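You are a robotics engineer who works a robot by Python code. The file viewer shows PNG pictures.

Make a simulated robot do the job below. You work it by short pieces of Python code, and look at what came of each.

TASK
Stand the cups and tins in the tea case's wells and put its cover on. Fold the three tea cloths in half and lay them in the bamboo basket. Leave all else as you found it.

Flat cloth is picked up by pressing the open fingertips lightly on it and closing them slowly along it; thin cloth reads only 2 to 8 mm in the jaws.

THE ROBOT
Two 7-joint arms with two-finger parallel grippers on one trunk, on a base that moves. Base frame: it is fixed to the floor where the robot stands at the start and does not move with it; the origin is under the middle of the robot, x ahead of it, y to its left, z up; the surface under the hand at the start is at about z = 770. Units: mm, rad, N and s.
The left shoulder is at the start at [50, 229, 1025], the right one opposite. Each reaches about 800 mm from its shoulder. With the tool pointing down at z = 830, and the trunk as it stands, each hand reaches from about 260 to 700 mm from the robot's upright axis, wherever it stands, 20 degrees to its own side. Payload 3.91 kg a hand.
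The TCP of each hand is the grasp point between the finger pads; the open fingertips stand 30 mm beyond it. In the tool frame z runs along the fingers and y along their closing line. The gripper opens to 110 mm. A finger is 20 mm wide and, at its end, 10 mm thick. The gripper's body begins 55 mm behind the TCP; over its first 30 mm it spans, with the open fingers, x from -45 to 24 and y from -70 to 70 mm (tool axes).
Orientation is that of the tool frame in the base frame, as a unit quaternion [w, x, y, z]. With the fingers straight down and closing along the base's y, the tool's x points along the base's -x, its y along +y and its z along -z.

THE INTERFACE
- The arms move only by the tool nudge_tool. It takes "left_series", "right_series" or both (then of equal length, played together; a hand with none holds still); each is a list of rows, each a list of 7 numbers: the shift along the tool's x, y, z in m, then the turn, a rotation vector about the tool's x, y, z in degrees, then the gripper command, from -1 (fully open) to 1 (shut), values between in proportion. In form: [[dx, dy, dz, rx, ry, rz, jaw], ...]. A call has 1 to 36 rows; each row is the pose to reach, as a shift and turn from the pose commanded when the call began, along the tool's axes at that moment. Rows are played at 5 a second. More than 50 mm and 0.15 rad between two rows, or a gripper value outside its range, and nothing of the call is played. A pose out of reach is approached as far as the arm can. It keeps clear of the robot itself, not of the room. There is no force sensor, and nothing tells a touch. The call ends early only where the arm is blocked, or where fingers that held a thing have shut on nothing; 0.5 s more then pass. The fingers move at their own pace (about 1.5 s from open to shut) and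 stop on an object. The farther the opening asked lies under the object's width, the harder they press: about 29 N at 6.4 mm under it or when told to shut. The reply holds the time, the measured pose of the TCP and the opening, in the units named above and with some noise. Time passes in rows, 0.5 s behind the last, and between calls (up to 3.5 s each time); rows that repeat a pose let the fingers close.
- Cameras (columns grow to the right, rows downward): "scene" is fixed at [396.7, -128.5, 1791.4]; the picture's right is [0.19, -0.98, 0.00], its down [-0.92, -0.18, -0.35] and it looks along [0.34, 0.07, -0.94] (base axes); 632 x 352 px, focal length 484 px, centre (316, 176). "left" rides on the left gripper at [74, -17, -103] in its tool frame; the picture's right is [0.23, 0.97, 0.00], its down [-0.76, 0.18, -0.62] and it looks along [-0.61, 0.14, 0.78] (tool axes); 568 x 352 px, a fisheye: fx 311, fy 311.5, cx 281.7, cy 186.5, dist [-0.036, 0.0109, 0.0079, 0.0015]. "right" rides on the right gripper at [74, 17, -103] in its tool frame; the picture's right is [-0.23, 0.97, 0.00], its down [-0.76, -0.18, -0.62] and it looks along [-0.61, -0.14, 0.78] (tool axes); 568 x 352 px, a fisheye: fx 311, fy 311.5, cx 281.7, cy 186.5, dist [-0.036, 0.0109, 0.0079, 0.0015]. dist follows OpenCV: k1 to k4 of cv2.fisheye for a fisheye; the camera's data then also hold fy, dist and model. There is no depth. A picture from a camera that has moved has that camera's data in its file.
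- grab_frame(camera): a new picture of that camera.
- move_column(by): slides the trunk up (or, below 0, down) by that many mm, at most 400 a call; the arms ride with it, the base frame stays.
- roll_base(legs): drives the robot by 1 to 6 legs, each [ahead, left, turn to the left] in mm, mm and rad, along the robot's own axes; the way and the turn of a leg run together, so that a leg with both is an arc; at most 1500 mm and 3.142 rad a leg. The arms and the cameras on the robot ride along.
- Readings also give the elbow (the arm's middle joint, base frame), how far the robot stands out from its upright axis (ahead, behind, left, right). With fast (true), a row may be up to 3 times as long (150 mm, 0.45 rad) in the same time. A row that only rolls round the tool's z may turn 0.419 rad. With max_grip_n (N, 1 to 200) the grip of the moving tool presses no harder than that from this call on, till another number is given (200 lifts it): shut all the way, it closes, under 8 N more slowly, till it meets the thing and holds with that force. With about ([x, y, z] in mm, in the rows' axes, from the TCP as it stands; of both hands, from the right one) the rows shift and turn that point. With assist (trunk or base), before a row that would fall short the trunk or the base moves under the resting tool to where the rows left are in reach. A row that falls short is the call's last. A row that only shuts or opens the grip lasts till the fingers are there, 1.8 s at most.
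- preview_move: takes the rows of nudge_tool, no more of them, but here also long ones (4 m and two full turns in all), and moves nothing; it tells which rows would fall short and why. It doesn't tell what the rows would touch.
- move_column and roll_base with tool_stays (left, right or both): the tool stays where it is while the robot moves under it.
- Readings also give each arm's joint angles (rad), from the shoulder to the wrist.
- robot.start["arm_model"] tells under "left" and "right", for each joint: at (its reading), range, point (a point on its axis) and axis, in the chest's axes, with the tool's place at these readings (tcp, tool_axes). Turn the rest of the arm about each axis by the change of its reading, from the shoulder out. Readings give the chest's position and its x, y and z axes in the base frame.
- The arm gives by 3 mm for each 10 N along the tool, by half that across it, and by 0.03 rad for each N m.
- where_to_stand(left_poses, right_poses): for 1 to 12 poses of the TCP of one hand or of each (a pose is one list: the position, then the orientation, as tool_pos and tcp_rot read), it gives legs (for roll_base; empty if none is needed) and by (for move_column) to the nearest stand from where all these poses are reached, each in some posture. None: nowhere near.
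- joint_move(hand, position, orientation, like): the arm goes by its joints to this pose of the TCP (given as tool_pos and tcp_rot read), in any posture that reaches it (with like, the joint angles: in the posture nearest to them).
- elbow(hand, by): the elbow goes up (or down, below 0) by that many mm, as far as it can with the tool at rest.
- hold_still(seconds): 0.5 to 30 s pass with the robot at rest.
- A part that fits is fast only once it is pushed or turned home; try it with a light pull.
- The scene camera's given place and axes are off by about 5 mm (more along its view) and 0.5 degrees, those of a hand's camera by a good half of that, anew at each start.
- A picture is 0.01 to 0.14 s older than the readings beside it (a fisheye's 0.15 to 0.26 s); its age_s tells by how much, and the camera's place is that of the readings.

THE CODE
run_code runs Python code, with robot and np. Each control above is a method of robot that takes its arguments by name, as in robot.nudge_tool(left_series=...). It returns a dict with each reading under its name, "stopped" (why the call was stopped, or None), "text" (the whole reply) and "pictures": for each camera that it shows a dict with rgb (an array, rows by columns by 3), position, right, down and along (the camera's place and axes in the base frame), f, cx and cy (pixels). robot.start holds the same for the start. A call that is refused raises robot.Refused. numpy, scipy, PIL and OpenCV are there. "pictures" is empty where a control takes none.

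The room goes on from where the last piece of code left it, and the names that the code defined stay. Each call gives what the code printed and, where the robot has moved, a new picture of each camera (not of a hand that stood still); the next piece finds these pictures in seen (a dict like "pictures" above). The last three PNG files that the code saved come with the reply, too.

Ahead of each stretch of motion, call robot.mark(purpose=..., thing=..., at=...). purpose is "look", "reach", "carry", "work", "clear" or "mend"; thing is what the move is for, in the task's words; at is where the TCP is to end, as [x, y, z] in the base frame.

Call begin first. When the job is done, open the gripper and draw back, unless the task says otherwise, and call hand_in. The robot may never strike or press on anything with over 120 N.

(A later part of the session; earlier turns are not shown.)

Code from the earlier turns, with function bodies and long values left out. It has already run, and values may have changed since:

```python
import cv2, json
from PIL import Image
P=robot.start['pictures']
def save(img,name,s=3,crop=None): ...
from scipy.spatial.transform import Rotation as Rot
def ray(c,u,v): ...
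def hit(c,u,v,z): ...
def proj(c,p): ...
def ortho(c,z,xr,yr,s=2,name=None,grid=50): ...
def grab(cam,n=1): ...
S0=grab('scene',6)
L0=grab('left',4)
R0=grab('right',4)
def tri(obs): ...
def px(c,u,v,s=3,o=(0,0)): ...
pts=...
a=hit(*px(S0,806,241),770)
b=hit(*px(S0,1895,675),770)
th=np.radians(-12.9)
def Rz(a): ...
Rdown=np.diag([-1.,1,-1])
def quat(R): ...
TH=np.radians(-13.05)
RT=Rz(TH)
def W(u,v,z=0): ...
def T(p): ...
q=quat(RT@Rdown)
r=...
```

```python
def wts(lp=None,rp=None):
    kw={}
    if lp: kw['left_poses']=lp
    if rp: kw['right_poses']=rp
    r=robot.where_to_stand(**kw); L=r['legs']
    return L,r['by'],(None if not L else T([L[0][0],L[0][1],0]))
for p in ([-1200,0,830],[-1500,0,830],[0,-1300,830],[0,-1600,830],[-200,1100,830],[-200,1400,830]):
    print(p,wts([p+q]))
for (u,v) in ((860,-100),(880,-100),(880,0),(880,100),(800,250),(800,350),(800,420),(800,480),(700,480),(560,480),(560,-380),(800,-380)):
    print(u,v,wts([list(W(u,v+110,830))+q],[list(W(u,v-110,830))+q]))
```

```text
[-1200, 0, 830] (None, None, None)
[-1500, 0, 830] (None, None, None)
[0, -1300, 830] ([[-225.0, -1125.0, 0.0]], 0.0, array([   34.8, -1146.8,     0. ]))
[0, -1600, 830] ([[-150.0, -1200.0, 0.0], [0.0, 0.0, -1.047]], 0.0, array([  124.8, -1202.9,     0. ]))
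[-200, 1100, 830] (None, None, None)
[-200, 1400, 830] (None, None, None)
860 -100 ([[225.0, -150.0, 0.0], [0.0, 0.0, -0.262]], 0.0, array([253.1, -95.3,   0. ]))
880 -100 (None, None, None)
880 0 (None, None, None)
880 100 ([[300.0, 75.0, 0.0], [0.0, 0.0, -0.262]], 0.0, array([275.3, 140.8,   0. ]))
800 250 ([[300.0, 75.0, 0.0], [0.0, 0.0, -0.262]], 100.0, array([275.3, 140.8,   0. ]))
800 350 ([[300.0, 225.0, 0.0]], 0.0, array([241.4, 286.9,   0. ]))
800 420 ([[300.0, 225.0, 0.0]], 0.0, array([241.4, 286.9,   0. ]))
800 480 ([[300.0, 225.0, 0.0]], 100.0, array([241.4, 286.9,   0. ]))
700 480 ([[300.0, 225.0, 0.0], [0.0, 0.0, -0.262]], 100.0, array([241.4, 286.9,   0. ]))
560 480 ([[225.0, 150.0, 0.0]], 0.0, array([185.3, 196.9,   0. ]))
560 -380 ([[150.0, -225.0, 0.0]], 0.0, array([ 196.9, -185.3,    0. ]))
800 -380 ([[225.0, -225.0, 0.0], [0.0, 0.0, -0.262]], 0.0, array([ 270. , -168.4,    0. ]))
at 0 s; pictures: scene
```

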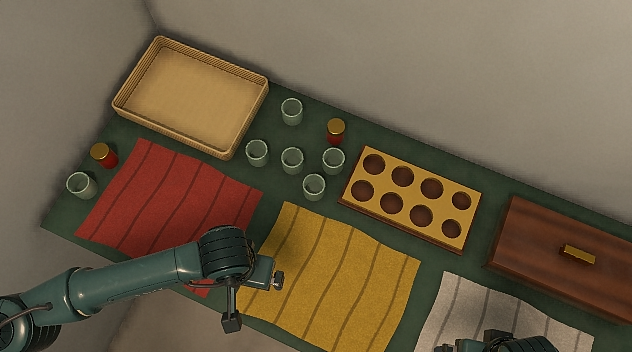

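```python
from scipy.ndimage import map_coordinates, gaussian_filter1d
from scipy.optimize import least_squares
def samp(img,uv):
    return map_coordinates(img,[uv[...,1],uv[...,0]],order=3,mode='nearest')
def fitc(c,ctr,z,r,chan,mode,w=4,angs=None,it=3):
    # mode: 'ridge' bright ring, 'up' brighter outside, 'down' darker outside
    img=chan(c['rgb'].astype(float)); ctr=np.array(ctr[:2],float)
    if angs is None: angs=np.arange(0,360,6)
    a=np.radians(angs); D=np.stack([np.cos(a),np.sin(a)],1)
    for _ in range(it):
        rr=np.arange(r-w,r+w,0.1)
        Pn=ctr+D[:,None,:]*rr[None,:,None]; Pn=np.concatenate([Pn,np.full(Pn.shape[:2]+(1,),z)],-1)
        I=samp(img,proj(c,Pn))
        g=I if mode=='ridge' else gaussian_filter1d(I,3,axis=1,order=1,mode='nearest')*(1 if mode=='up' else -1)
        pt=ctr+D*rr[g.argmax(1)][:,None]
        s=least_squares(lambda p:np.linalg.norm(pt-p[:2],axis=1)-p[2],[*ctr,r],loss='cauchy',f_scale=0.4)
        ctr=s.x[:2]; r=s.x[2]
    return ctr,r,np.median(abs(s.fun))
Gc=lambda I:I[...,1]; Rc=lambda I:I[...,0]; Lum=lambda I:I@[.3,.59,.11]
O=(230,85)
cups={'C1':px(S0,433,156,7,O),'C2':px(S0,186,452,7,O),'C3':px(S0,436,506,7,O),'C4':px(S0,725,508,7,O),'C5':px(S0,587,694,7,O),'C6':px(S0,234,549)}
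tins={'T1':px(S0,742,286,7,O),'T2':px(S0,298,452)}
wells={'F1':(1008,555),'F2':(1209,639),'F3':(1413,724),'F4':(1621,809),'N1':(927,740),'N2':(1131,826),'N3':(1338,915),'N4':(1549,1004)}
OBJ={}
for k,o in cups.items():
    ct,r,e=fitc(S0,hit(*o,819),819,22.5,Lum,'ridge'); OBJ[k]=ct
    ct2,r2,e2=fitc(S0,ct,819,24.5,Lum,'down',w=2,angs=np.arange(-80,80,5))
    b,rb,eb=fitc(S0,ct,771,22.5,Lum,'down',w=5,angs=np.degrees(np.arctan2(*(S0['position'][:2]-ct)[::-1]))+np.arange(-65,66,5))
    print(k,T([*ct,0]),round(r,1),round(e,2),'outer',round(r2,1),'base',T([*b,0]),round(rb,1))
for k,o in tins.items():
    ct,r,e=fitc(S0,hit(*o,832),832,19.5,Lum,'down'); OBJ[k]=ct
    b,rb,eb=fitc(S0,ct,771,19,lambda I:I[...,0]-I[...,1],'down',w=5,angs=np.degrees(np.arctan2(*(S0['position'][:2]-ct)[::-1]))+np.arange(-65,66,5))
    print(k,T([*ct,0]),round(r,1),round(e,2),'base',T([*b,0]),round(rb,1))
for k,o in wells.items():
    ct,r,e=fitc(S0,hit(*px(S0,*o,7,O),793),793,21 if k[1]=='4' else 25,Lum,'up'); OBJ[k]=ct
    print(k,T([*ct,0]),round(r,1),round(e,2))
print('floor/wall',T(hit(*px(S0,408,905),0)),T(hit(*px(S0,326,1045),0)),T(hit(*px(L0,1252,152),0)),T(hit(*px(L0,1358,2),0)))
print('corner',[T(hit(*px(S0,478,100),z)) for z in (770,800,830)],[T(hit(*px(S0,430,2),z)) for z in (850,900,950)])
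print('table',T(hit(*px(S0,120,679),770)),T(hit(*px(S0,345,340),770)),T(hit(*px(S0,806,241),770)))
```

```text
C1 [871.4 231.2   0. ] 22.5 0.2 outer 23.5 base [872.3 232.1   0. ] 23.2
C2 [745.9 257.6   0. ] 22.5 0.2 outer 23.8 base [746.6 258.7   0. ] 23.3
C3 [761.4 178.3   0. ] 22.5 0.2 outer 23.8 base [762.7 179.5   0. ] 23.9
C4 [797.6  95.8   0. ] 22.5 0.19 outer 24.5 base [798.6  96.7   0. ] 23.5
C5 [724.2 109.6   0. ] 22.5 0.2 outer 24.0 base [724.8 110.2   0. ] 23.2
C6 [520.7 570.3   0. ] 22.7 0.2 outer 23.9 base [520.8 572.3   0. ] 23.6
T1 [863.9 119.2   0. ] 19.7 0.2 base [863.5 119.6   0. ] 18.3
T2 [599.4 560.8   0. ] 19.8 0.23 base [599.  561.3   0. ] 18.3
F1 [830.6  11.    0. ] 25.2 0.2
F2 [830.3 -57.    0. ] 25.1 0.2
F3 [ 830. -125.    0.] 25.0 0.12
F4 [ 829.7 -192.9    0. ] 21.1 0.11
N1 [762.6  11.    0. ] 25.2 0.2
N2 [762.4 -56.9   0. ] 25.1 0.2
N3 [ 762.1 -125.     0. ] 25.0 0.2
N4 [ 761.8 -192.8    0. ] 21.1 0.1
floor/wall [312.4 630.8   0. ] [137.1 634.    0. ] [392.9 615.4   0. ] [147.8 625.    0. ]
corner [array([947.4, 639.6, 770. ]), array([931.8, 619.7, 800. ]), array([916.1, 599.9, 830. ])] [array([971. , 669.8, 850. ]), array([941.5, 632.3, 900. ]), array([912. , 594.8, 950. ])]
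table [407.6 618.2 770. ] [708.3 618.8 770. ] [938.3 327.2 770. ]
at 0 s; pictures: none, as the robot has not moved
```

```python
print({k:v for k,v in S0['r'].items() if k!='pictures'})
r=robot.preview_move(left_series=[[0,0.05,0,0,0,0,-1],[0.0,0.1,0,0,0,20,-1]]); print({k:v for k,v in r.items() if k!='pictures'})
AM=robot.start['arm_model']
def fk(h,qq):
    m=AM[h]; R=np.eye(3); t=np.zeros(3); pts=[];axs=[]
    for i in range(7):
        p=np.array(m['point'][i]); a=np.array(m['axis'][i]); a=a/np.linalg.norm(a)
        pts.append(R@p+t); axs.append(R@a)
        Ri=Rot.from_rotvec(a*(qq[i]-m['at'][i])).as_matrix()
        t=R@(p-Ri@p)+t; R=R@Ri
    A=np.array(m['tool_axes']).T; U,_,V=np.linalg.svd(A); A=U@V
    return R@np.array(m['tcp'])+t,R@A,np.array(pts),np.array(axs)
def ik(h,p,R,q0,n=80):
    rg=np.array(AM[h]['range']); qq=np.array(q0,float)
    for _ in range(n):
        pp,RR,pts,axs=fk(h,qq)
        e=np.r_[(p-pp)/300,Rot.from_matrix(R@RR.T).as_rotvec()]
        if np.linalg.norm(e)<1e-4: break
        J=np.vstack([np.cross(axs,pp-pts).T/300,axs.T])
        for rep in range(3):
            dq=J.T@np.linalg.solve(J@J.T+2e-3*np.eye(6),e)
            bad=((qq<=rg[:,0]+.021)&(dq<0))|((qq>=rg[:,1]-.021)&(dq>0))
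            if not bad.any(): break
            J[:,bad]=0
        dq*=min(1,.3/max(abs(dq).max(),1e-9)); qq=np.clip(qq+dq,rg[:,0]+.02,rg[:,1]-.02)
    return qq,np.linalg.norm(e)*300,pts
for h in ('left','right'):
    p,R,pts,ax=fk(h,AM[h]['at']); print(h,np.linalg.norm(pts[3]-pts[1]),np.linalg.norm(pts[5]-pts[3]),np.linalg.norm(p-pts[5]))
    for e in (0.035,0.2,0.4,0.6):
        qq=list(AM[h]['at']); qq[3]=e; pts=fk(h,qq)[2]; print(e,np.linalg.norm(pts[5]-pts[1]))
```

```text
{'stopped': None, 'text': 'taken', 'taken': ''}
{'stopped': None, 'text': 'every row is in reach', 'every row is in reach': ''}
left 310.68978097130906 300.63457884947303 190.00768405514552
0.035 610.6228965953879
0.2 610.9589039324395
0.4 605.7977983719726
0.6 594.5854642027283
right 310.6527643527416 300.6665428676759 190.00697355623558
0.035 610.6163961495555
0.2 610.9549017448369
0.4 605.7968385451936
0.6 594.5875330283166
at 0 s; pictures: scene
```

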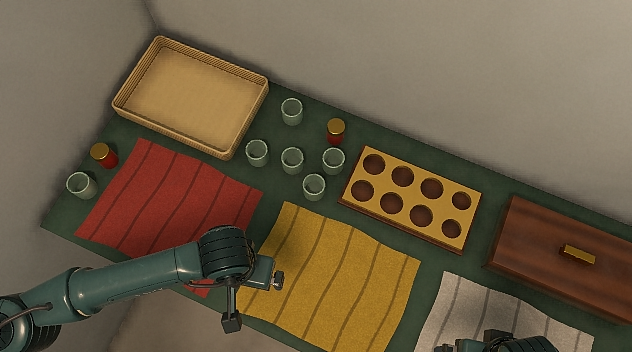

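```python
def qR(q): return Rot.from_quat([q[1],q[2],q[3],q[0]]).as_matrix()
ST=robot.start
def toolcam(c,p,R):
    d=dict(c); d['position']=R.T@(c['position']-p)
    for k in ('right','down','along'): d[k]=R.T@c[k]
    return d
TC={}
for h in ('left','right'):
    TC[h]=toolcam(P[h],np.array(ST[h+'_tool_pos']),qR(ST[h+'_tcp_rot']))
    print(h,TC[h]['position'],[np.round(TC[h][k],4).tolist() for k in ('right','down','along')])
def hitax(c,u,v,ax,val):
    d=ray(c,u,v);p=c['position'];return p+d*(val-p[ax])/d[ax]
for nm,(u,v) in dict(tipin=(507,322),tipout=(455,318),st0=(396,396),st1=(350,401),root=(210,590),tipin2=(1177,461),tipout2=(1222,470),st02=(1272,565),st12=(1305,582),root2=(1415,805)).items():
    print(nm,hitax(*px(TC['left'],u,v),0,10))
for h,c in (('left',L0),('right',R0)):
    im=cv2.resize(c['rgb'],None,fx=3,fy=3,interpolation=cv2.INTER_CUBIC)
    im=np.clip(255*(im/255.)**0.6,0,255).astype(np.uint8)
    for sx in (-10,10):
        for sy in (-55,55):
            for z in (30,0,-30):
                uv=(proj(TC[h],[sx,sy,z])+.5)*3-.5; cv2.circle(im,tuple(int(round(x)) for x in uv),3,(255,0,255),-1)
    Image.fromarray(im).save(h+'_f.png')
```

```text
left [  73.7  -16.  -102.7] [[0.2274, 0.9738, 0.0004], [-0.7619, 0.1781, -0.6226], [-0.6063, 0.1414, 0.7825]]
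right [  73.9   16.2 -102.1] [[-0.2269, 0.974, 0.0007], [-0.7616, -0.1769, -0.6235], [-0.6071, -0.142, 0.7819]]
tipin [ 10.  -54.   22.4]
tipout [ 10.  -62.2  21.1]
st0 [ 10.  -61.6  -3.3]
st1 [ 10.  -67.2  -6.2]
root [ 10.  -66.8 -44.1]
tipin2 [10.  54.9 21.9]
tipout2 [10.  64.4 22.9]
st02 [10.  63.9 -3. ]
st12 [10.  69.2 -5.5]
root2 [ 10.   69.3 -47.6]
at 0 s; pictures: left_f.png, right_f.png
```

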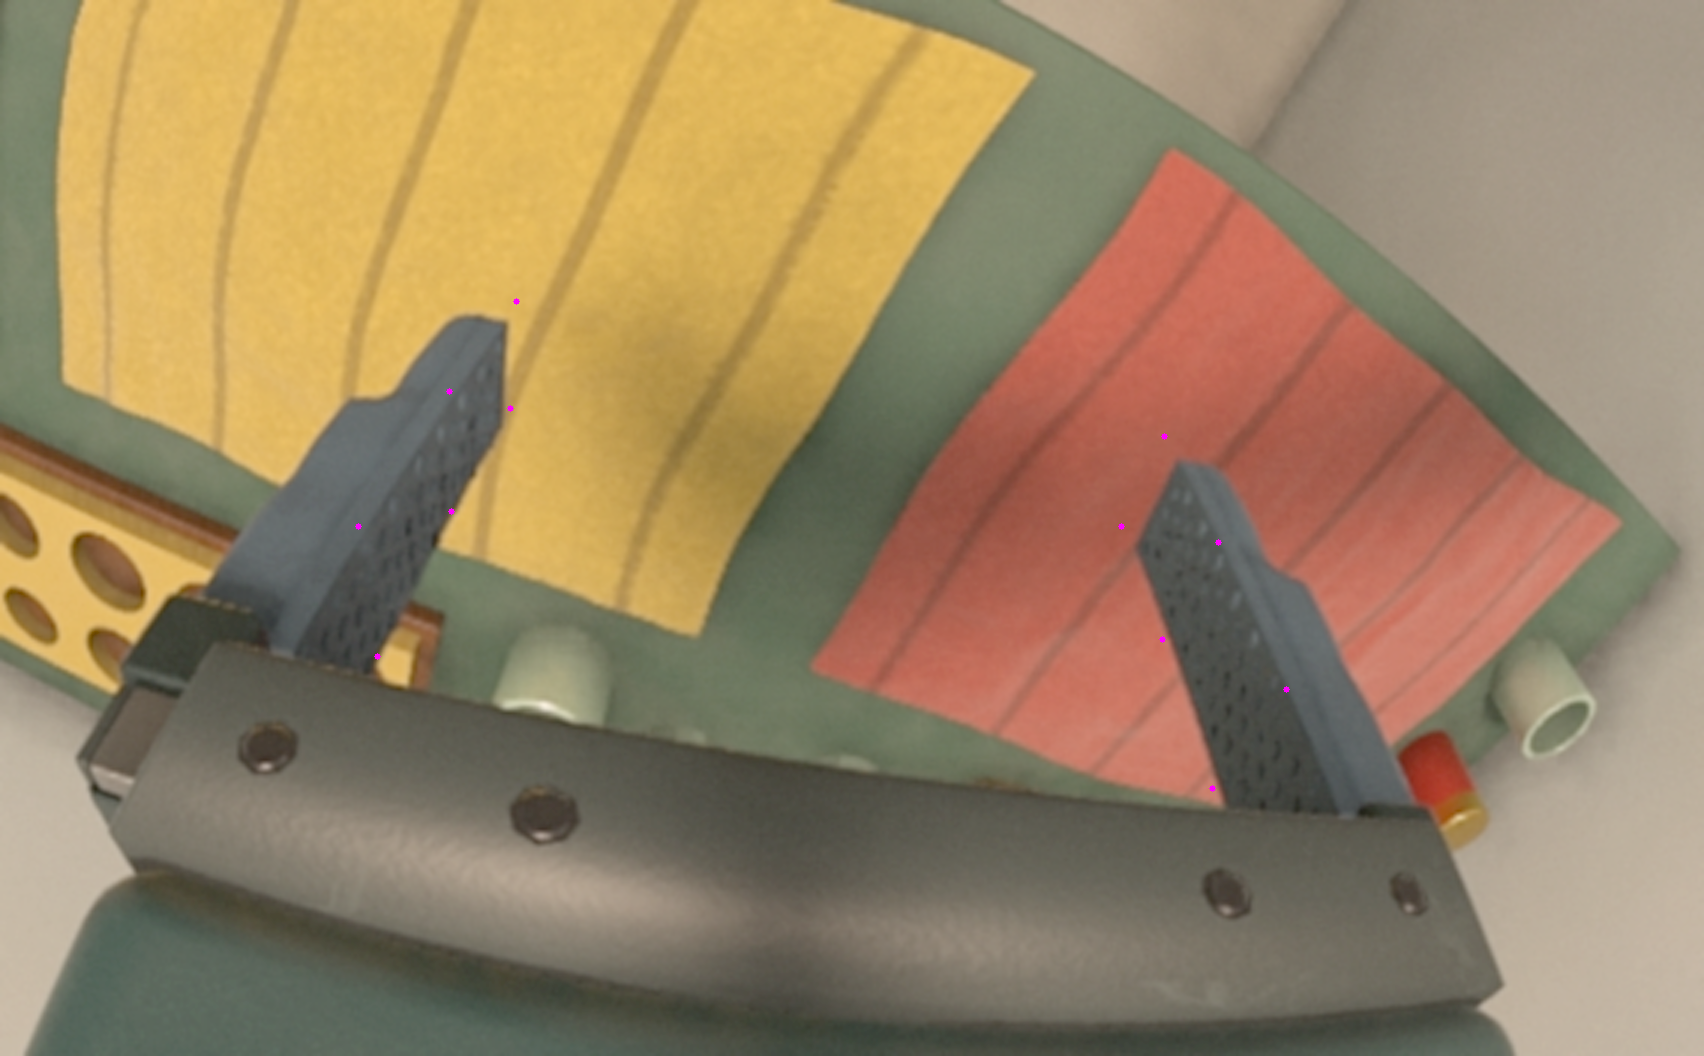

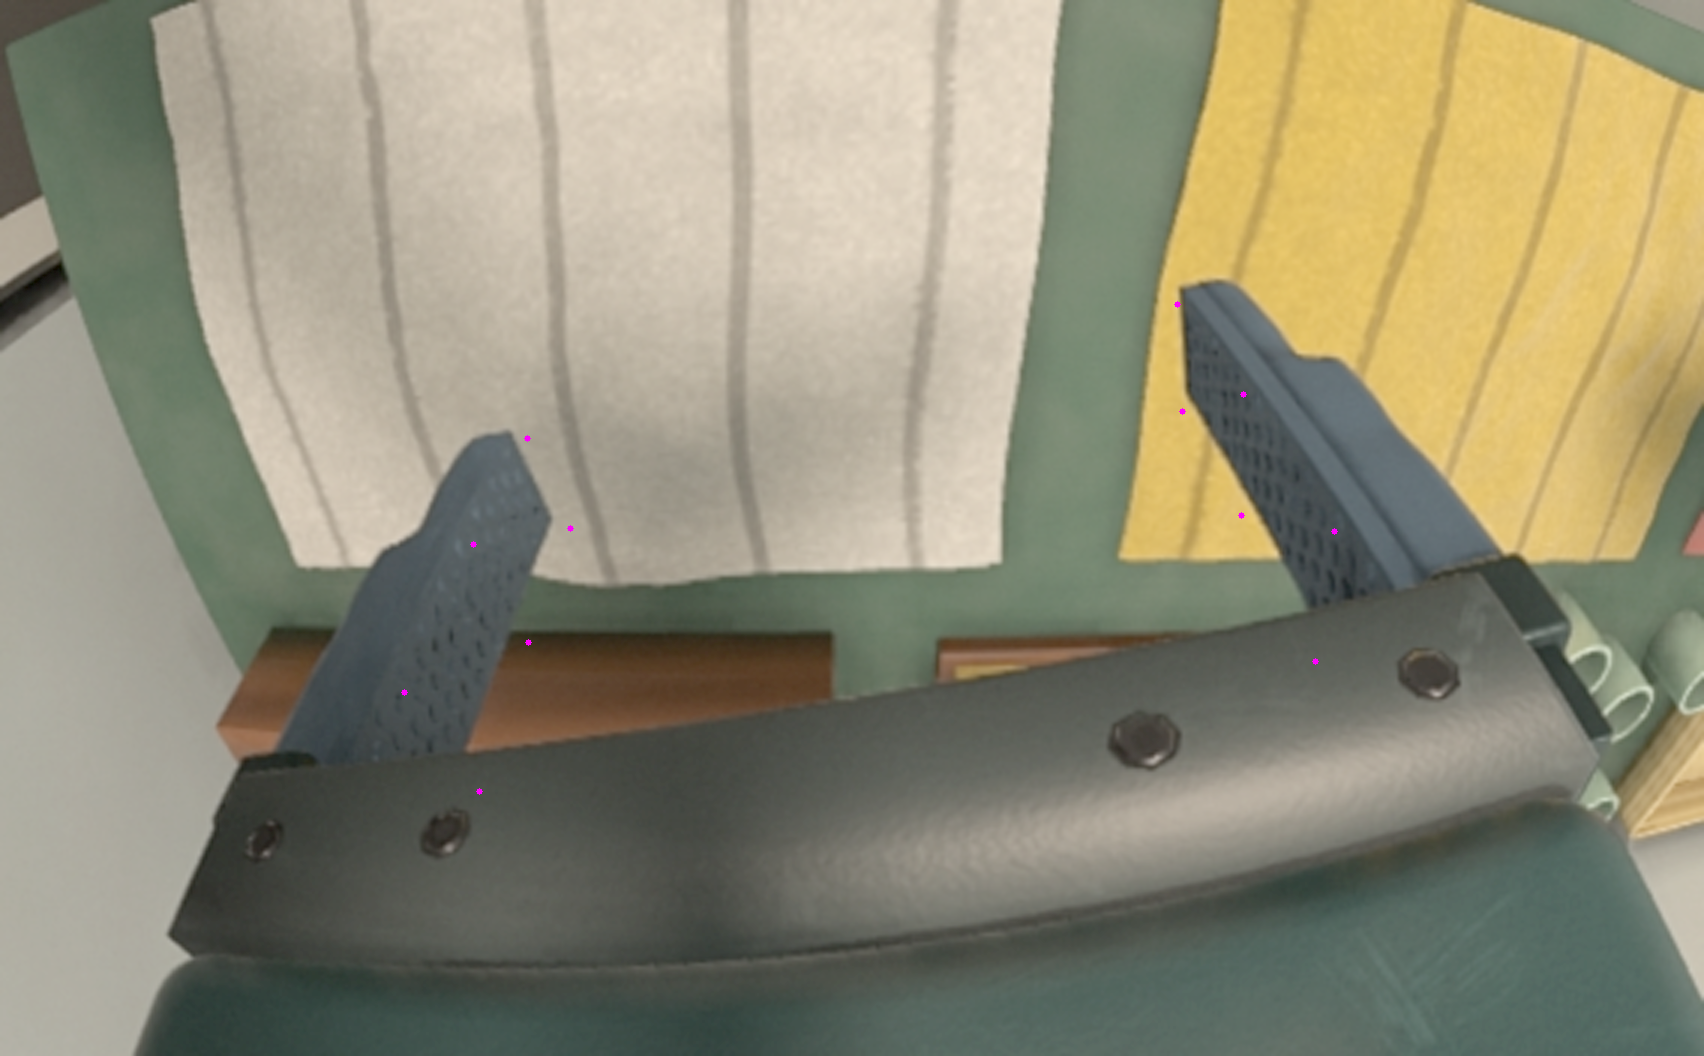

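```python
def adj(c,x):
    d=dict(c); Rr=Rot.from_rotvec(np.radians(x[3:6])).as_matrix(); d['position']=c['position']+x[:3]
    for k in ('right','down','along'): d[k]=Rr@c[k]
    return d
NOM={'left':dict(position=np.array([74.,-17,-103]),),'right':dict(position=np.array([74.,17,-103]))}
FP={'left':[((10,-55,30),(507,322)),((-10,-55,30),(502,428)),((10,55,30),(1177,461)),((-10,55,30),(1137,546))],
    'right':[((10,-55,30),(511,431)),((-10,-55,30),(551,517)),((10,55,30),(1180,288)),((-10,55,30),(1187,391))]}
FE={'left':[((-10,-55),(375,668)),((-10,55),(1224,805))],'right':[((-10,-55),(466,750)),((-10,55),(1309,608))]}
def fres(h,x):
    c=adj(TC[h],x); r=[]
    for p,uv in FP[h]: r+=list((proj(c,p)-((np.array(uv)+.5)/3-.5))/0.5)
    for (a,b),uv in FE[h]:
        d=ray(*px(c,*uv)); n=np.cross(d,[0,0,1]); n/=np.linalg.norm(n); r.append(n@(np.array([a,b,0])-c['position'])/0.25)
    return r
CAL={}
for h in FP:
    s=least_squares(lambda x:np.r_[fres(h,x),x[:3]/2.5,x[3:]/0.3],np.zeros(6)); CAL[h]=s.x
    print(h,np.round(s.x,2).tolist(),np.round(s.fun,1))
```

```text
left [-0.33, -0.46, 6.54, 0.05, 0.17, 0.14] [ 0.1 -1.4  0.4  1.2  1.5 -2.7 -2.   2.4  0.7 -0.7 -0.1 -0.2  2.6  0.2  0.6  0.5]
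right [-4.87, 0.07, 3.56, -0.15, -0.01, 0.12] [-1.6 -3.2  1.9  2.2 -0.1 -2.6 -0.6  3.   1.1 -0.7 -1.9  0.   1.4 -0.5 -0.   0.4]
at 0 s; pictures: none, as the robot has not moved
```

```python
BOLT={'left':[(268,747),(544,814),(1227,893),(1408,892)],'right':[(263,839),(445,833),(1144,739),(1429,673)]}
def allres(X):
    hw,zt,gy,ba,bb,bz=X[12:]; r=[]
    for i,h in enumerate(('left','right')):
        x=X[6*i:6*i+6]; c=adj(TC[h],x)
        for p,uv in FP[h]: r+=list((proj(c,[p[0]/10*hw,p[1]/55*gy,zt])-((np.array(uv)+.5)/3-.5))/0.5)
        for (a,b),uv in FE[h]:
            d=ray(*px(c,*uv)); n=np.cross(d,[0,0,1]); n/=np.linalg.norm(n); r.append(n@(np.array([-hw,b/55*gy,0])-c['position'])/0.25)
        for y,uv in zip((-ba,-bb,bb,ba),BOLT[h]): r+=list((proj(c,[24.5,y,bz])-((np.array(uv)+.5)/3-.5))/0.5)
        r+=list(x[:3]/2.5)+list(x[3:]/0.3)
    r+=[(hw-10)/2,(zt-30)/3,(gy-55)/0.5]
    return np.array(r)
s=least_squares(allres,np.r_[np.zeros(12),10,30,55,45,25,-65]); print(np.round(s.x,2).tolist()); print(s.fun)
CAL={'left':s.x[:6],'right':s.x[6:12]}
```

```text
[1.2, -0.22, 2.5, 0.17, -0.15, 0.2, -3.68, -0.03, -0.39, -0.22, -0.23, 0.09, 9.41, 26.97, 55.57, 44.67, 24.49, -66.95]
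[-0.2  1.4  0.6 -1.3  0.3 -0.3 -1.2  0.3 -0.4 -0.2  0.   0.1  0.2 -0.1 -0.3 -0.5  0.8  0.6  0.5 -0.1  1.   0.6 -0.5  0.7 -0.7 -0.7  0.9  0.3  0.6  0.1 -0.4
  0.6  0.   0.6 -0.   0.7 -0.2 -0.7  0.2  0.1 -0.5 -0.  -1.5 -0.  -0.2 -0.7 -0.8  0.3 -0.3 -1.   1.1]
at 0 s; pictures: none, as the robot has not moved
```

```python
from scipy.spatial.transform import Slerp
STATE=dict(robot.start)
def upd(r):
    for k,v in r.items():
        if k not in('pictures','text','stopped'): STATE[k]=v
    return r
def pose(h): return T(STATE[h+'_tool_pos']),RT.T@qR(STATE[h+'_tcp_rot'])
def ori(yaw=0,tilt=0,roll=0):
    # table frame; yaw about vertical, tilt>0 points the fingers away from the camera side
    return Rz(np.radians(yaw))@Rot.from_euler('y',-np.radians(tilt)).as_matrix()@Rot.from_euler('x',np.radians(roll)).as_matrix()@Rdown
def show():
    for h in ('left','right'):
        p,R=pose(h); print(h,p,'yaw %.1f'%np.degrees(np.arctan2(-R[0,1],R[1,1])),'z',np.round(R[:,2],3).tolist(),'gap',STATE[h+'_finger_gap'],'elbow',T(STATE[h+'_elbow']),'q',np.round(STATE[h+'_joint angles'],2).tolist())
    b=STATE['robot x, y, heading']; print('base',T([b[0],b[1],0])[:2],'%.1f'%np.degrees(b[2]-TH),'chest z',STATE['chest position'][2],'t',STATE['t'])
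def mark(pur,thing,p): robot.mark(purpose=pur,thing=thing,at=[float(x) for x in RT@np.asarray(p,float)])
def tcam(c):
    d=dict(c); d['position']=T(c['position'])
    for k in ('right','down','along'): d[k]=RT.T@c[k]
    return d
def look(cam,n=3):
    c=tcam(grab(cam,n))
    if cam!='scene':
        # tool pose from the camera's told pose, then the calibrated camera
        A=np.array([c['right'],c['down'],c['along']]).T; B=np.array([TC[cam][k] for k in('right','down','along')]).T
        R=A@B.T; p=c['position']-R@TC[cam]['position']; t=adj(TC[cam],CAL[cam])
        c['position']=p+R@t['position']
        for k in('right','down','along'): c[k]=R@t[k]
        c['tp']=p;c['tR']=R
    return c
for h,c in (('left',L0),('right',R0)):
    print(TC[h]['position'])
mark('reach','cups and tins',(755,10,960))
r=upd(robot.roll_base(legs=[[262,-30,-0.2308]])); print(r['stopped']); show(); print(STATE['stands out'])
```

```text
[  73.7  -16.  -102.7]
[  73.9   16.2 -102.1]
None
left [755.6   9.  959.5] yaw -0.3 z [0.003, -0.01, -1.0] gap 109.8 elbow [ 611.9  270.1 1101.1] q [1.82, 0.2, -1.53, 1.31, -1.36, 1.71, -2.01]
right [ 697.4 -390.1  970.3] yaw 0.3 z [0.008, 0.001, -1.0] gap 109.8 elbow [ 410.2 -480.8 1179.9] q [-0.46, 2.17, 0.49, 1.68, 2.09, -1.46, 0.36]
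base [262.4  -1.5] -0.0 chest z 1025.0 t 2.1
[540.0, 300.0, 330.0, 550.0]
at 2 s; pictures: scene, right, left
```

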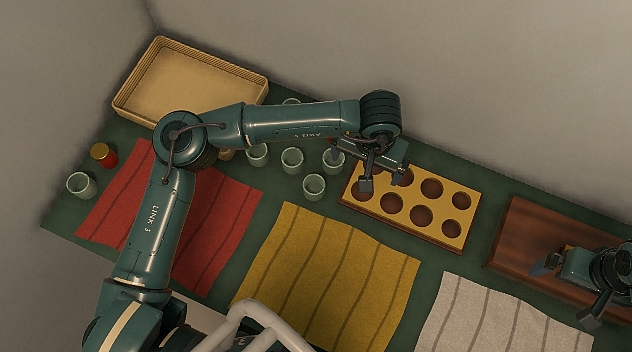

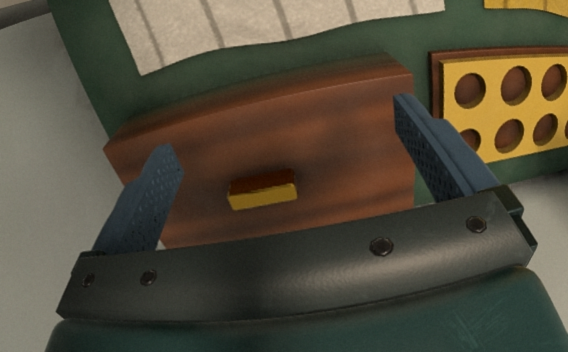

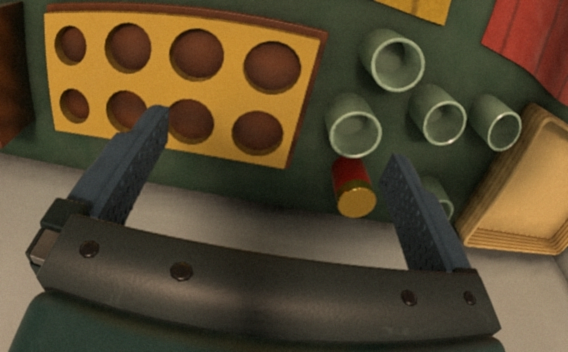

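```python
L1=look('left',4); R1=look('right',4); S0t=tcam(S0)
OB={k:T([*v,0])[:2] for k,v in OBJ.items()}
print(L1['tp'],R1['tp'])
ortho(L1,793,(690,920),(-260,320),3.2,'a.png')
for z in (788,793,798):
    out={}
    for k in ('N1','N2','N3','N4','F1','F4'):
        ct,r,e=fitc(L1,OB[k]+[0,0],z,21 if k[1]=='4' else 25,Lum,'up',w=9); ct,r,e=fitc(L1,ct,z,r,Lum,'up',w=2); out[k]=ct
        print(z,k,ct,ct-OB[k],round(r,2),round(e,2))
    print(np.linalg.norm(out['N1']-out['N4'])/3,np.linalg.norm(out['N1']-out['F1']))
save(L1['rgb'],'b.png',3); save(R1['rgb'],'c.png',3)
```

```text
[755.3   8.9 959.5] [ 697.7 -390.   970.3]
788 N1 [762.8  -0.3] [  0.3 -11.3] 25.95 0.1
788 N2 [763.  -70.9] [  0.6 -13.9] 26.05 0.1
788 N3 [ 764.4 -134.7] [ 2.3 -9.7] 32.19 0.72
788 N4 [ 760.9 -190.2] [-0.9  2.6] 19.63 0.89
788 F1 [833.3  -0.6] [  2.7 -11.6] 25.99 0.11
788 F4 [ 833.7 -190.1] [4.  2.8] 26.03 0.91
63.28193767419913 70.48147005154921
793 N1 [761.3  -0.4] [ -1.3 -11.5] 25.47 0.1
793 N2 [761.4 -69.7] [ -1.  -12.8] 25.57 0.1
793 N3 [ 761.6 -139.3] [ -0.5 -14.2] 25.63 0.11
793 N4 [ 760.  -201.7] [-1.8 -8.9] 28.42 0.83
793 F1 [830.5  -0.7] [ -0.1 -11.7] 25.52 0.12
793 F4 [ 824.8 -196.2] [-5.  -3.3] 24.78 0.81
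67.08674222406923 69.1966548174182
798 N1 [764.3  12.4] [1.7 1.4] 24.7 0.99
798 N2 [759.9 -68.5] [ -2.5 -11.6] 25.09 0.1
798 N3 [ 760.1 -136.8] [ -2.  -11.8] 25.15 0.11
798 N4 [ 760.2 -205.3] [ -1.6 -12.5] 21.2 0.1
798 F1 [833.6  14.1] [2.9 3. ] 25.11 0.81
798 F4 [ 828.7 -205.7] [ -1.1 -12.8] 21.23 0.1
72.56474300271096 69.31360168019951
at 2 s; pictures: a.png, b.png, c.png
```

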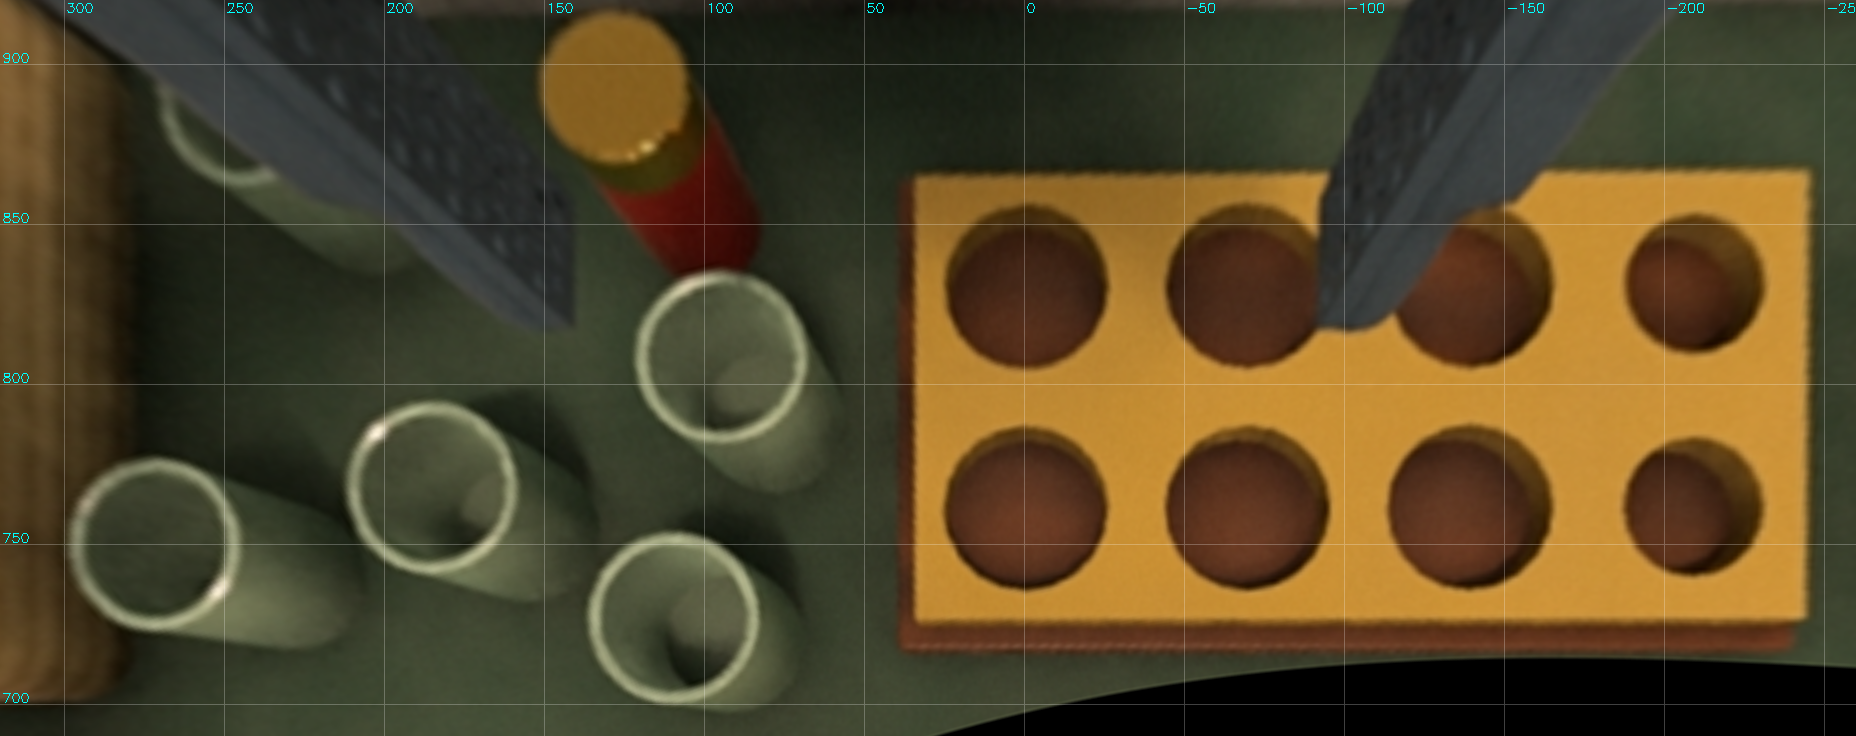

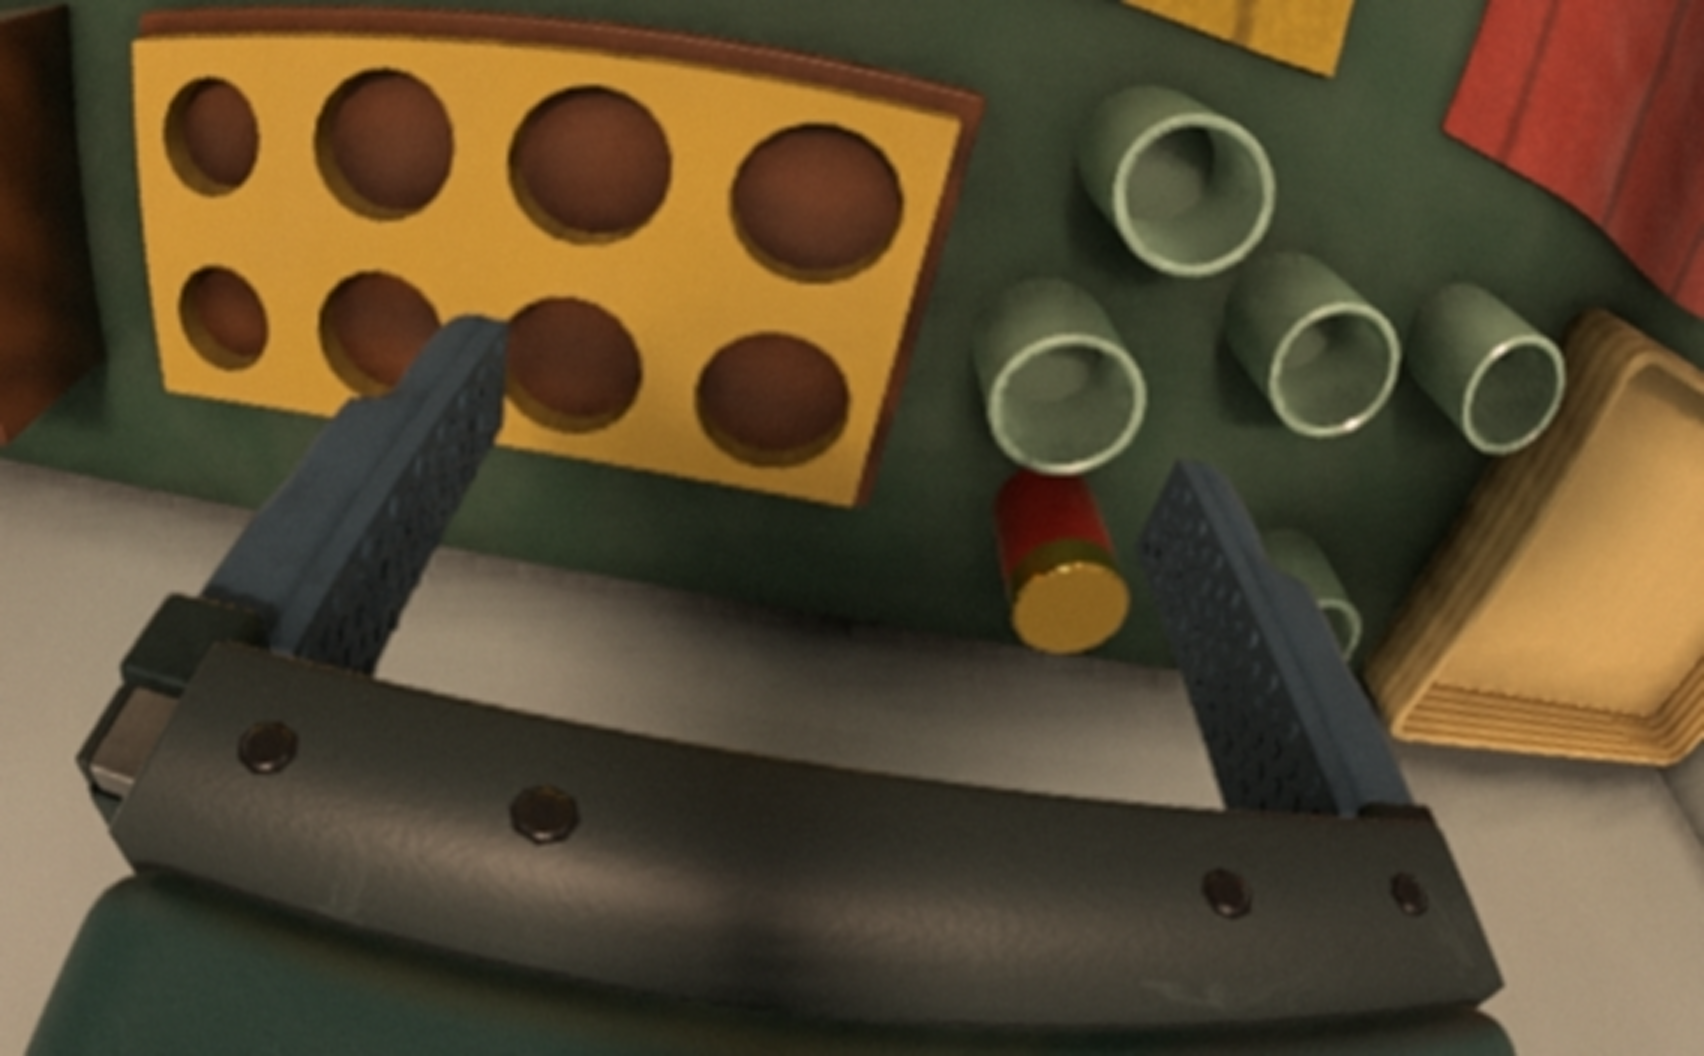

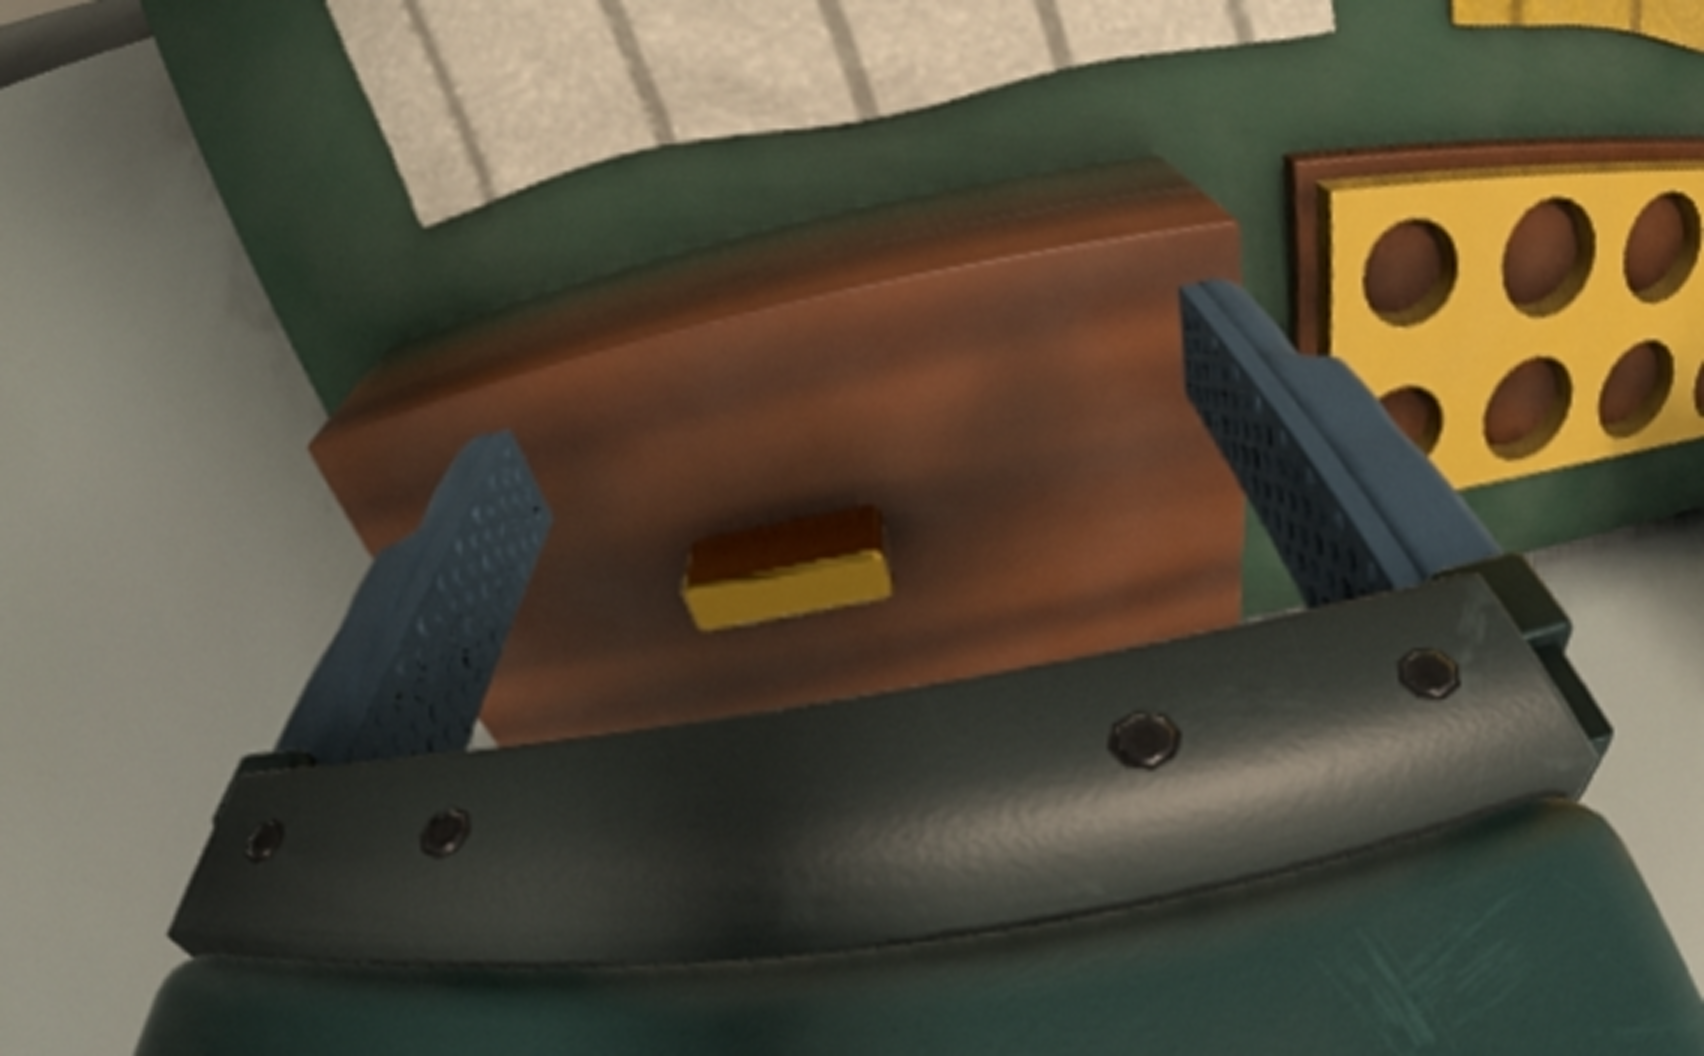

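```python
WG={f'{a}{j+1}':np.array([68.*i,-68.*j]) for i,a in enumerate('NF') for j in range(4)}
def hitv(c,uv,z): return np.array([hit(c,u,v,z) for u,v in uv])
def edgepts(c,img,ct,z,r,mode,w,angs,minc=0):
    a=np.radians(angs); D=np.stack([np.cos(a),np.sin(a)],1); rr=np.arange(r-w,r+w,0.1)
    Pn=ct+D[:,None,:]*rr[None,:,None]; Pn=np.concatenate([Pn,np.full(Pn.shape[:2]+(1,),z)],-1)
    uv=proj(c,Pn); I=samp(img,uv)
    if mode=='ridge': g=-gaussian_filter1d(I,6,axis=1,order=2,mode='nearest')*100+0*I; g=I-np.maximum(I[:,:1],I[:,-1:])
    else: g=gaussian_filter1d(I,3,axis=1,order=1,mode='nearest')*(10 if mode=='up' else -10)
    j=g.argmax(1); i=np.arange(len(a)); u=uv[i,j]
    ok=(g[i,j]>minc)&(j>2)&(j<len(rr)-3)&(u[:,0]>2)&(u[:,1]>2)&(u[:,0]<img.shape[1]-3)&(u[:,1]<img.shape[0]-3)
    return u[ok]
def gridpos(x,k):
    return x[:2]+Rz(np.radians(x[3]))[:2,:2]@WG[k]
def fitgrid(c,x0,keys=None,search=8,draw=None):
    keys=keys or list(WG); I=c['rgb'].astype(float); img=Lum(I); x=np.array(x0,float)
    gold=((I[...,0]-I[...,2])>60)&(I[...,1]>0.58*I[...,0])&(I[...,1]>85); goldf=gold.astype(float)
    a=np.radians(np.arange(0,360,10)); D=np.stack([np.cos(a),np.sin(a)],1)
    rad=lambda k:21.1 if k[1]=='4' else 25.1
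    def ring(x,dr): return np.concatenate([np.c_[gridpos(x,k)+D*(rad(k)+dr),np.full(len(D),x[2])] for k in keys])
    s1=lambda Pn:map_coordinates(goldf,proj(c,Pn).T[::-1],order=1)
    best=max((( (s1(ring(x+[du,dv,0,0],1.5))*(1-s1(ring(x+[du,dv,0,0],-1.5)))).sum(),du,dv) for du in np.arange(-search,search+.1,1) for dv in np.arange(-search,search+.1,1)))
    x[:2]+=best[1:]
    for w in (3,2,1.5):
        E=[]
        for k in keys:
            u=edgepts(c,img,gridpos(x,k),x[2],rad(k),'up',w,np.arange(0,360,5),12)
            if not len(u): continue
            p=hitv(c,u,x[2]); d=p[:,:2]-gridpos(x,k); d/=np.linalg.norm(d,axis=1)[:,None]
            po=p.copy(); po[:,:2]+=2*d; pi=p.copy(); pi[:,:2]-=2*d
            Ii=np.stack([map_coordinates(I[...,n],proj(c,pi).T[::-1],order=1) for n in range(3)],1)
            ok=(s1(po)>.9)&(Ii[:,0]>1.15*Ii[:,1])
            E+=[(k,uu) for uu in u[ok]]
        Dr=np.array([ray(c,*u) for k,u in E]); G=np.array([WG[k] for k,u in E]); RR=np.array([rad(k) for k,u in E])
        def res(x):
            p=c['position']+Dr*((x[2]-c['position'][2])/Dr[:,2])[:,None]
            return np.linalg.norm(p[:,:2]-(x[:2]+G@Rz(np.radians(x[3]))[:2,:2].T),axis=1)-RR
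        s=least_squares(res,x,loss='cauchy',f_scale=.25); x=s.x
    if draw is not None:
        for k,u in E: cv2.circle(draw,tuple(int(round(t)) for t in (u+.5)*3-.5),1,(0,255,255),-1)
    return x,len(E),float(np.median(abs(s.fun)))
def fitrim(c,x0,r,mode='ridge',search=8,draw=None,chan=Lum,angs=None,fixz=False):
    img=chan(c['rgb'].astype(float)); x=np.array(x0,float)
    angs=np.arange(0,360,5) if angs is None else angs
    a=np.radians(angs); D=np.stack([np.cos(a),np.sin(a)],1)
    s1=lambda x,dr:map_coordinates(img,proj(c,np.c_[x[:2]+D*(r+dr),np.full(len(D),x[2])]).T[::-1],order=1)
    sc=(lambda x:np.clip(s1(x,0)-np.maximum(s1(x,2.5),s1(x,-2.5)),-5,30).sum()) if mode=='ridge' else (lambda x:np.clip(s1(x,-1.5)-s1(x,1.5),-5,40).sum())
    best=max((sc(x+[du,dv,dz]),du,dv,dz) for du in np.arange(-search,search+.1,1) for dv in np.arange(-search,search+.1,1) for dz in ((0,) if fixz else (-4,0,4)))
    x+=best[1:]
    for w in (3,2.5,2.5):
        U=edgepts(c,img,x[:2],x[2],r,mode,w,angs,6); Dr=np.array([ray(c,*u) for u in U]); z0=x[2]
        def res(x):
            p=c['position']+Dr*((x[2]-c['position'][2])/Dr[:,2])[:,None]
            return np.r_[np.linalg.norm(p[:,:2]-x[:2],axis=1)-r,(x[2]-z0)*(100 if fixz else 0)]
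        s=least_squares(res,x,loss='cauchy',f_scale=.25); x=s.x
    if draw is not None:
        for u in U: cv2.circle(draw,tuple(int(round(t)) for t in (u+.5)*3-.5),1,(255,0,255),-1)
    return x,len(U),float(np.median(abs(s.fun)))
def big(c): return cv2.resize(c['rgb'],None,fx=3,fy=3,interpolation=cv2.INTER_CUBIC)
im=big(L1); GL=fitgrid(L1,[760,-.5,798.5,0],draw=im); print(GL)
print('right',fitgrid(R1,[760,0,798.5,0],search=14,keys=['N4','N3','N2','F3','F2']))
for k in ('C2','C3','C4','C5'):
    x=fitrim(L1,[*(OB[k]+[-2,-12]),824],22.5,draw=im); print(k,x,x[0][:2]-OB[k])
x=fitrim(L1,[*(OB['T1']+[-2,-12]),836],19.7,'down',draw=im); print('T1',x,x[0][:2]-OB['T1'])
Image.fromarray(im).save('a.png')
# table height and the case's layers
print('yel corner',tri([px(tcam(L0),698,637),px(L1,1334,77)]),'red',tri([px(tcam(L0),811,667),px(L1,1445,130)]))
print('right: grey',tri([px(tcam(R0),1001,563),px(R1,1335,31)]),tri([px(tcam(R0),298,567),px(R1,426,228)]))
```

```text
(array([759.4,  -0.5, 798.9,   0.1]), 535, 0.17103726770726269)
right (array([758.6,   3.8, 801.5,   0.8]), 347, 0.22327888721747868)
C2 (array([743.7, 247.1, 816.5]), 72, 0.19358324422388407) [ -2.2 -10.5]
C3 (array([759.4, 167.4, 817.5]), 72, 0.13523834659423883) [ -2.  -10.9]
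C4 (array([795.8,  85.1, 818.4]), 72, 0.07193275061587556) [ -1.7 -10.7]
C5 (array([722.2,  98.8, 817.8]), 72, 0.08663703001822043) [ -2.  -10.8]
T1 (array([859. , 106.9, 835.3]), 72, 0.15064429504000287) [ -4.9 -12.3]
yel corner (array([674.1, 147.2, 782. ]), [1.5, 1.5]) red (array([672.7, 198.4, 777.6]), [1.4, 1.4])
right: grey (array([ 678.9, -215.2,  772.5]), [0.3, 0.3]) (array([ 682.5, -539.5,  772.3]), [1.9, 1.9])
at 2 s; pictures: a.png
```

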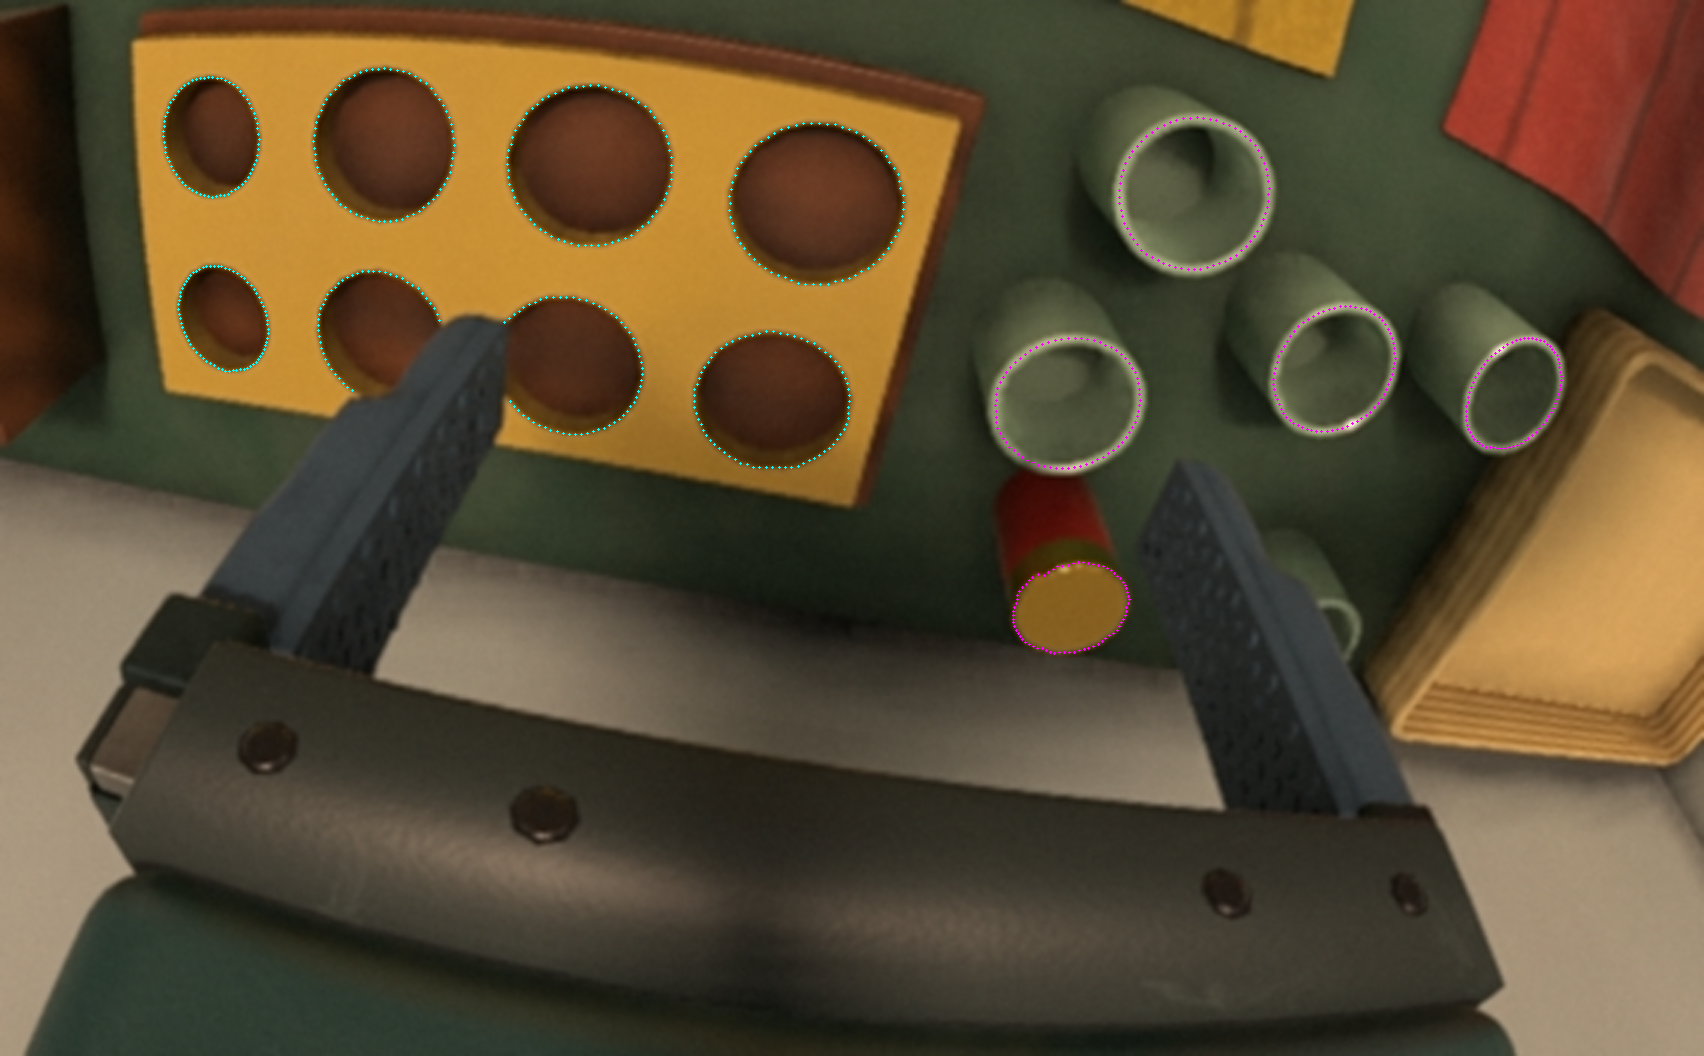

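```python
def zoom(c,crop,s,name,g=0.6):
    im=c['rgb'][crop[1]:crop[3],crop[0]:crop[2]]
    im=cv2.resize(np.ascontiguousarray(im),None,fx=s,fy=s,interpolation=cv2.INTER_CUBIC)
    Image.fromarray(np.clip(255*(im/255.)**g,0,255).astype(np.uint8)).save(name)
zoom(R1,(370,35,500,115),12,'a.png'); zoom(L1,(290,15,440,115),10,'b.png')
zoom(L0,(110,185,215,250),12,'c.png')
```

```text
at 2 s; pictures: a.png, b.png, c.png
```

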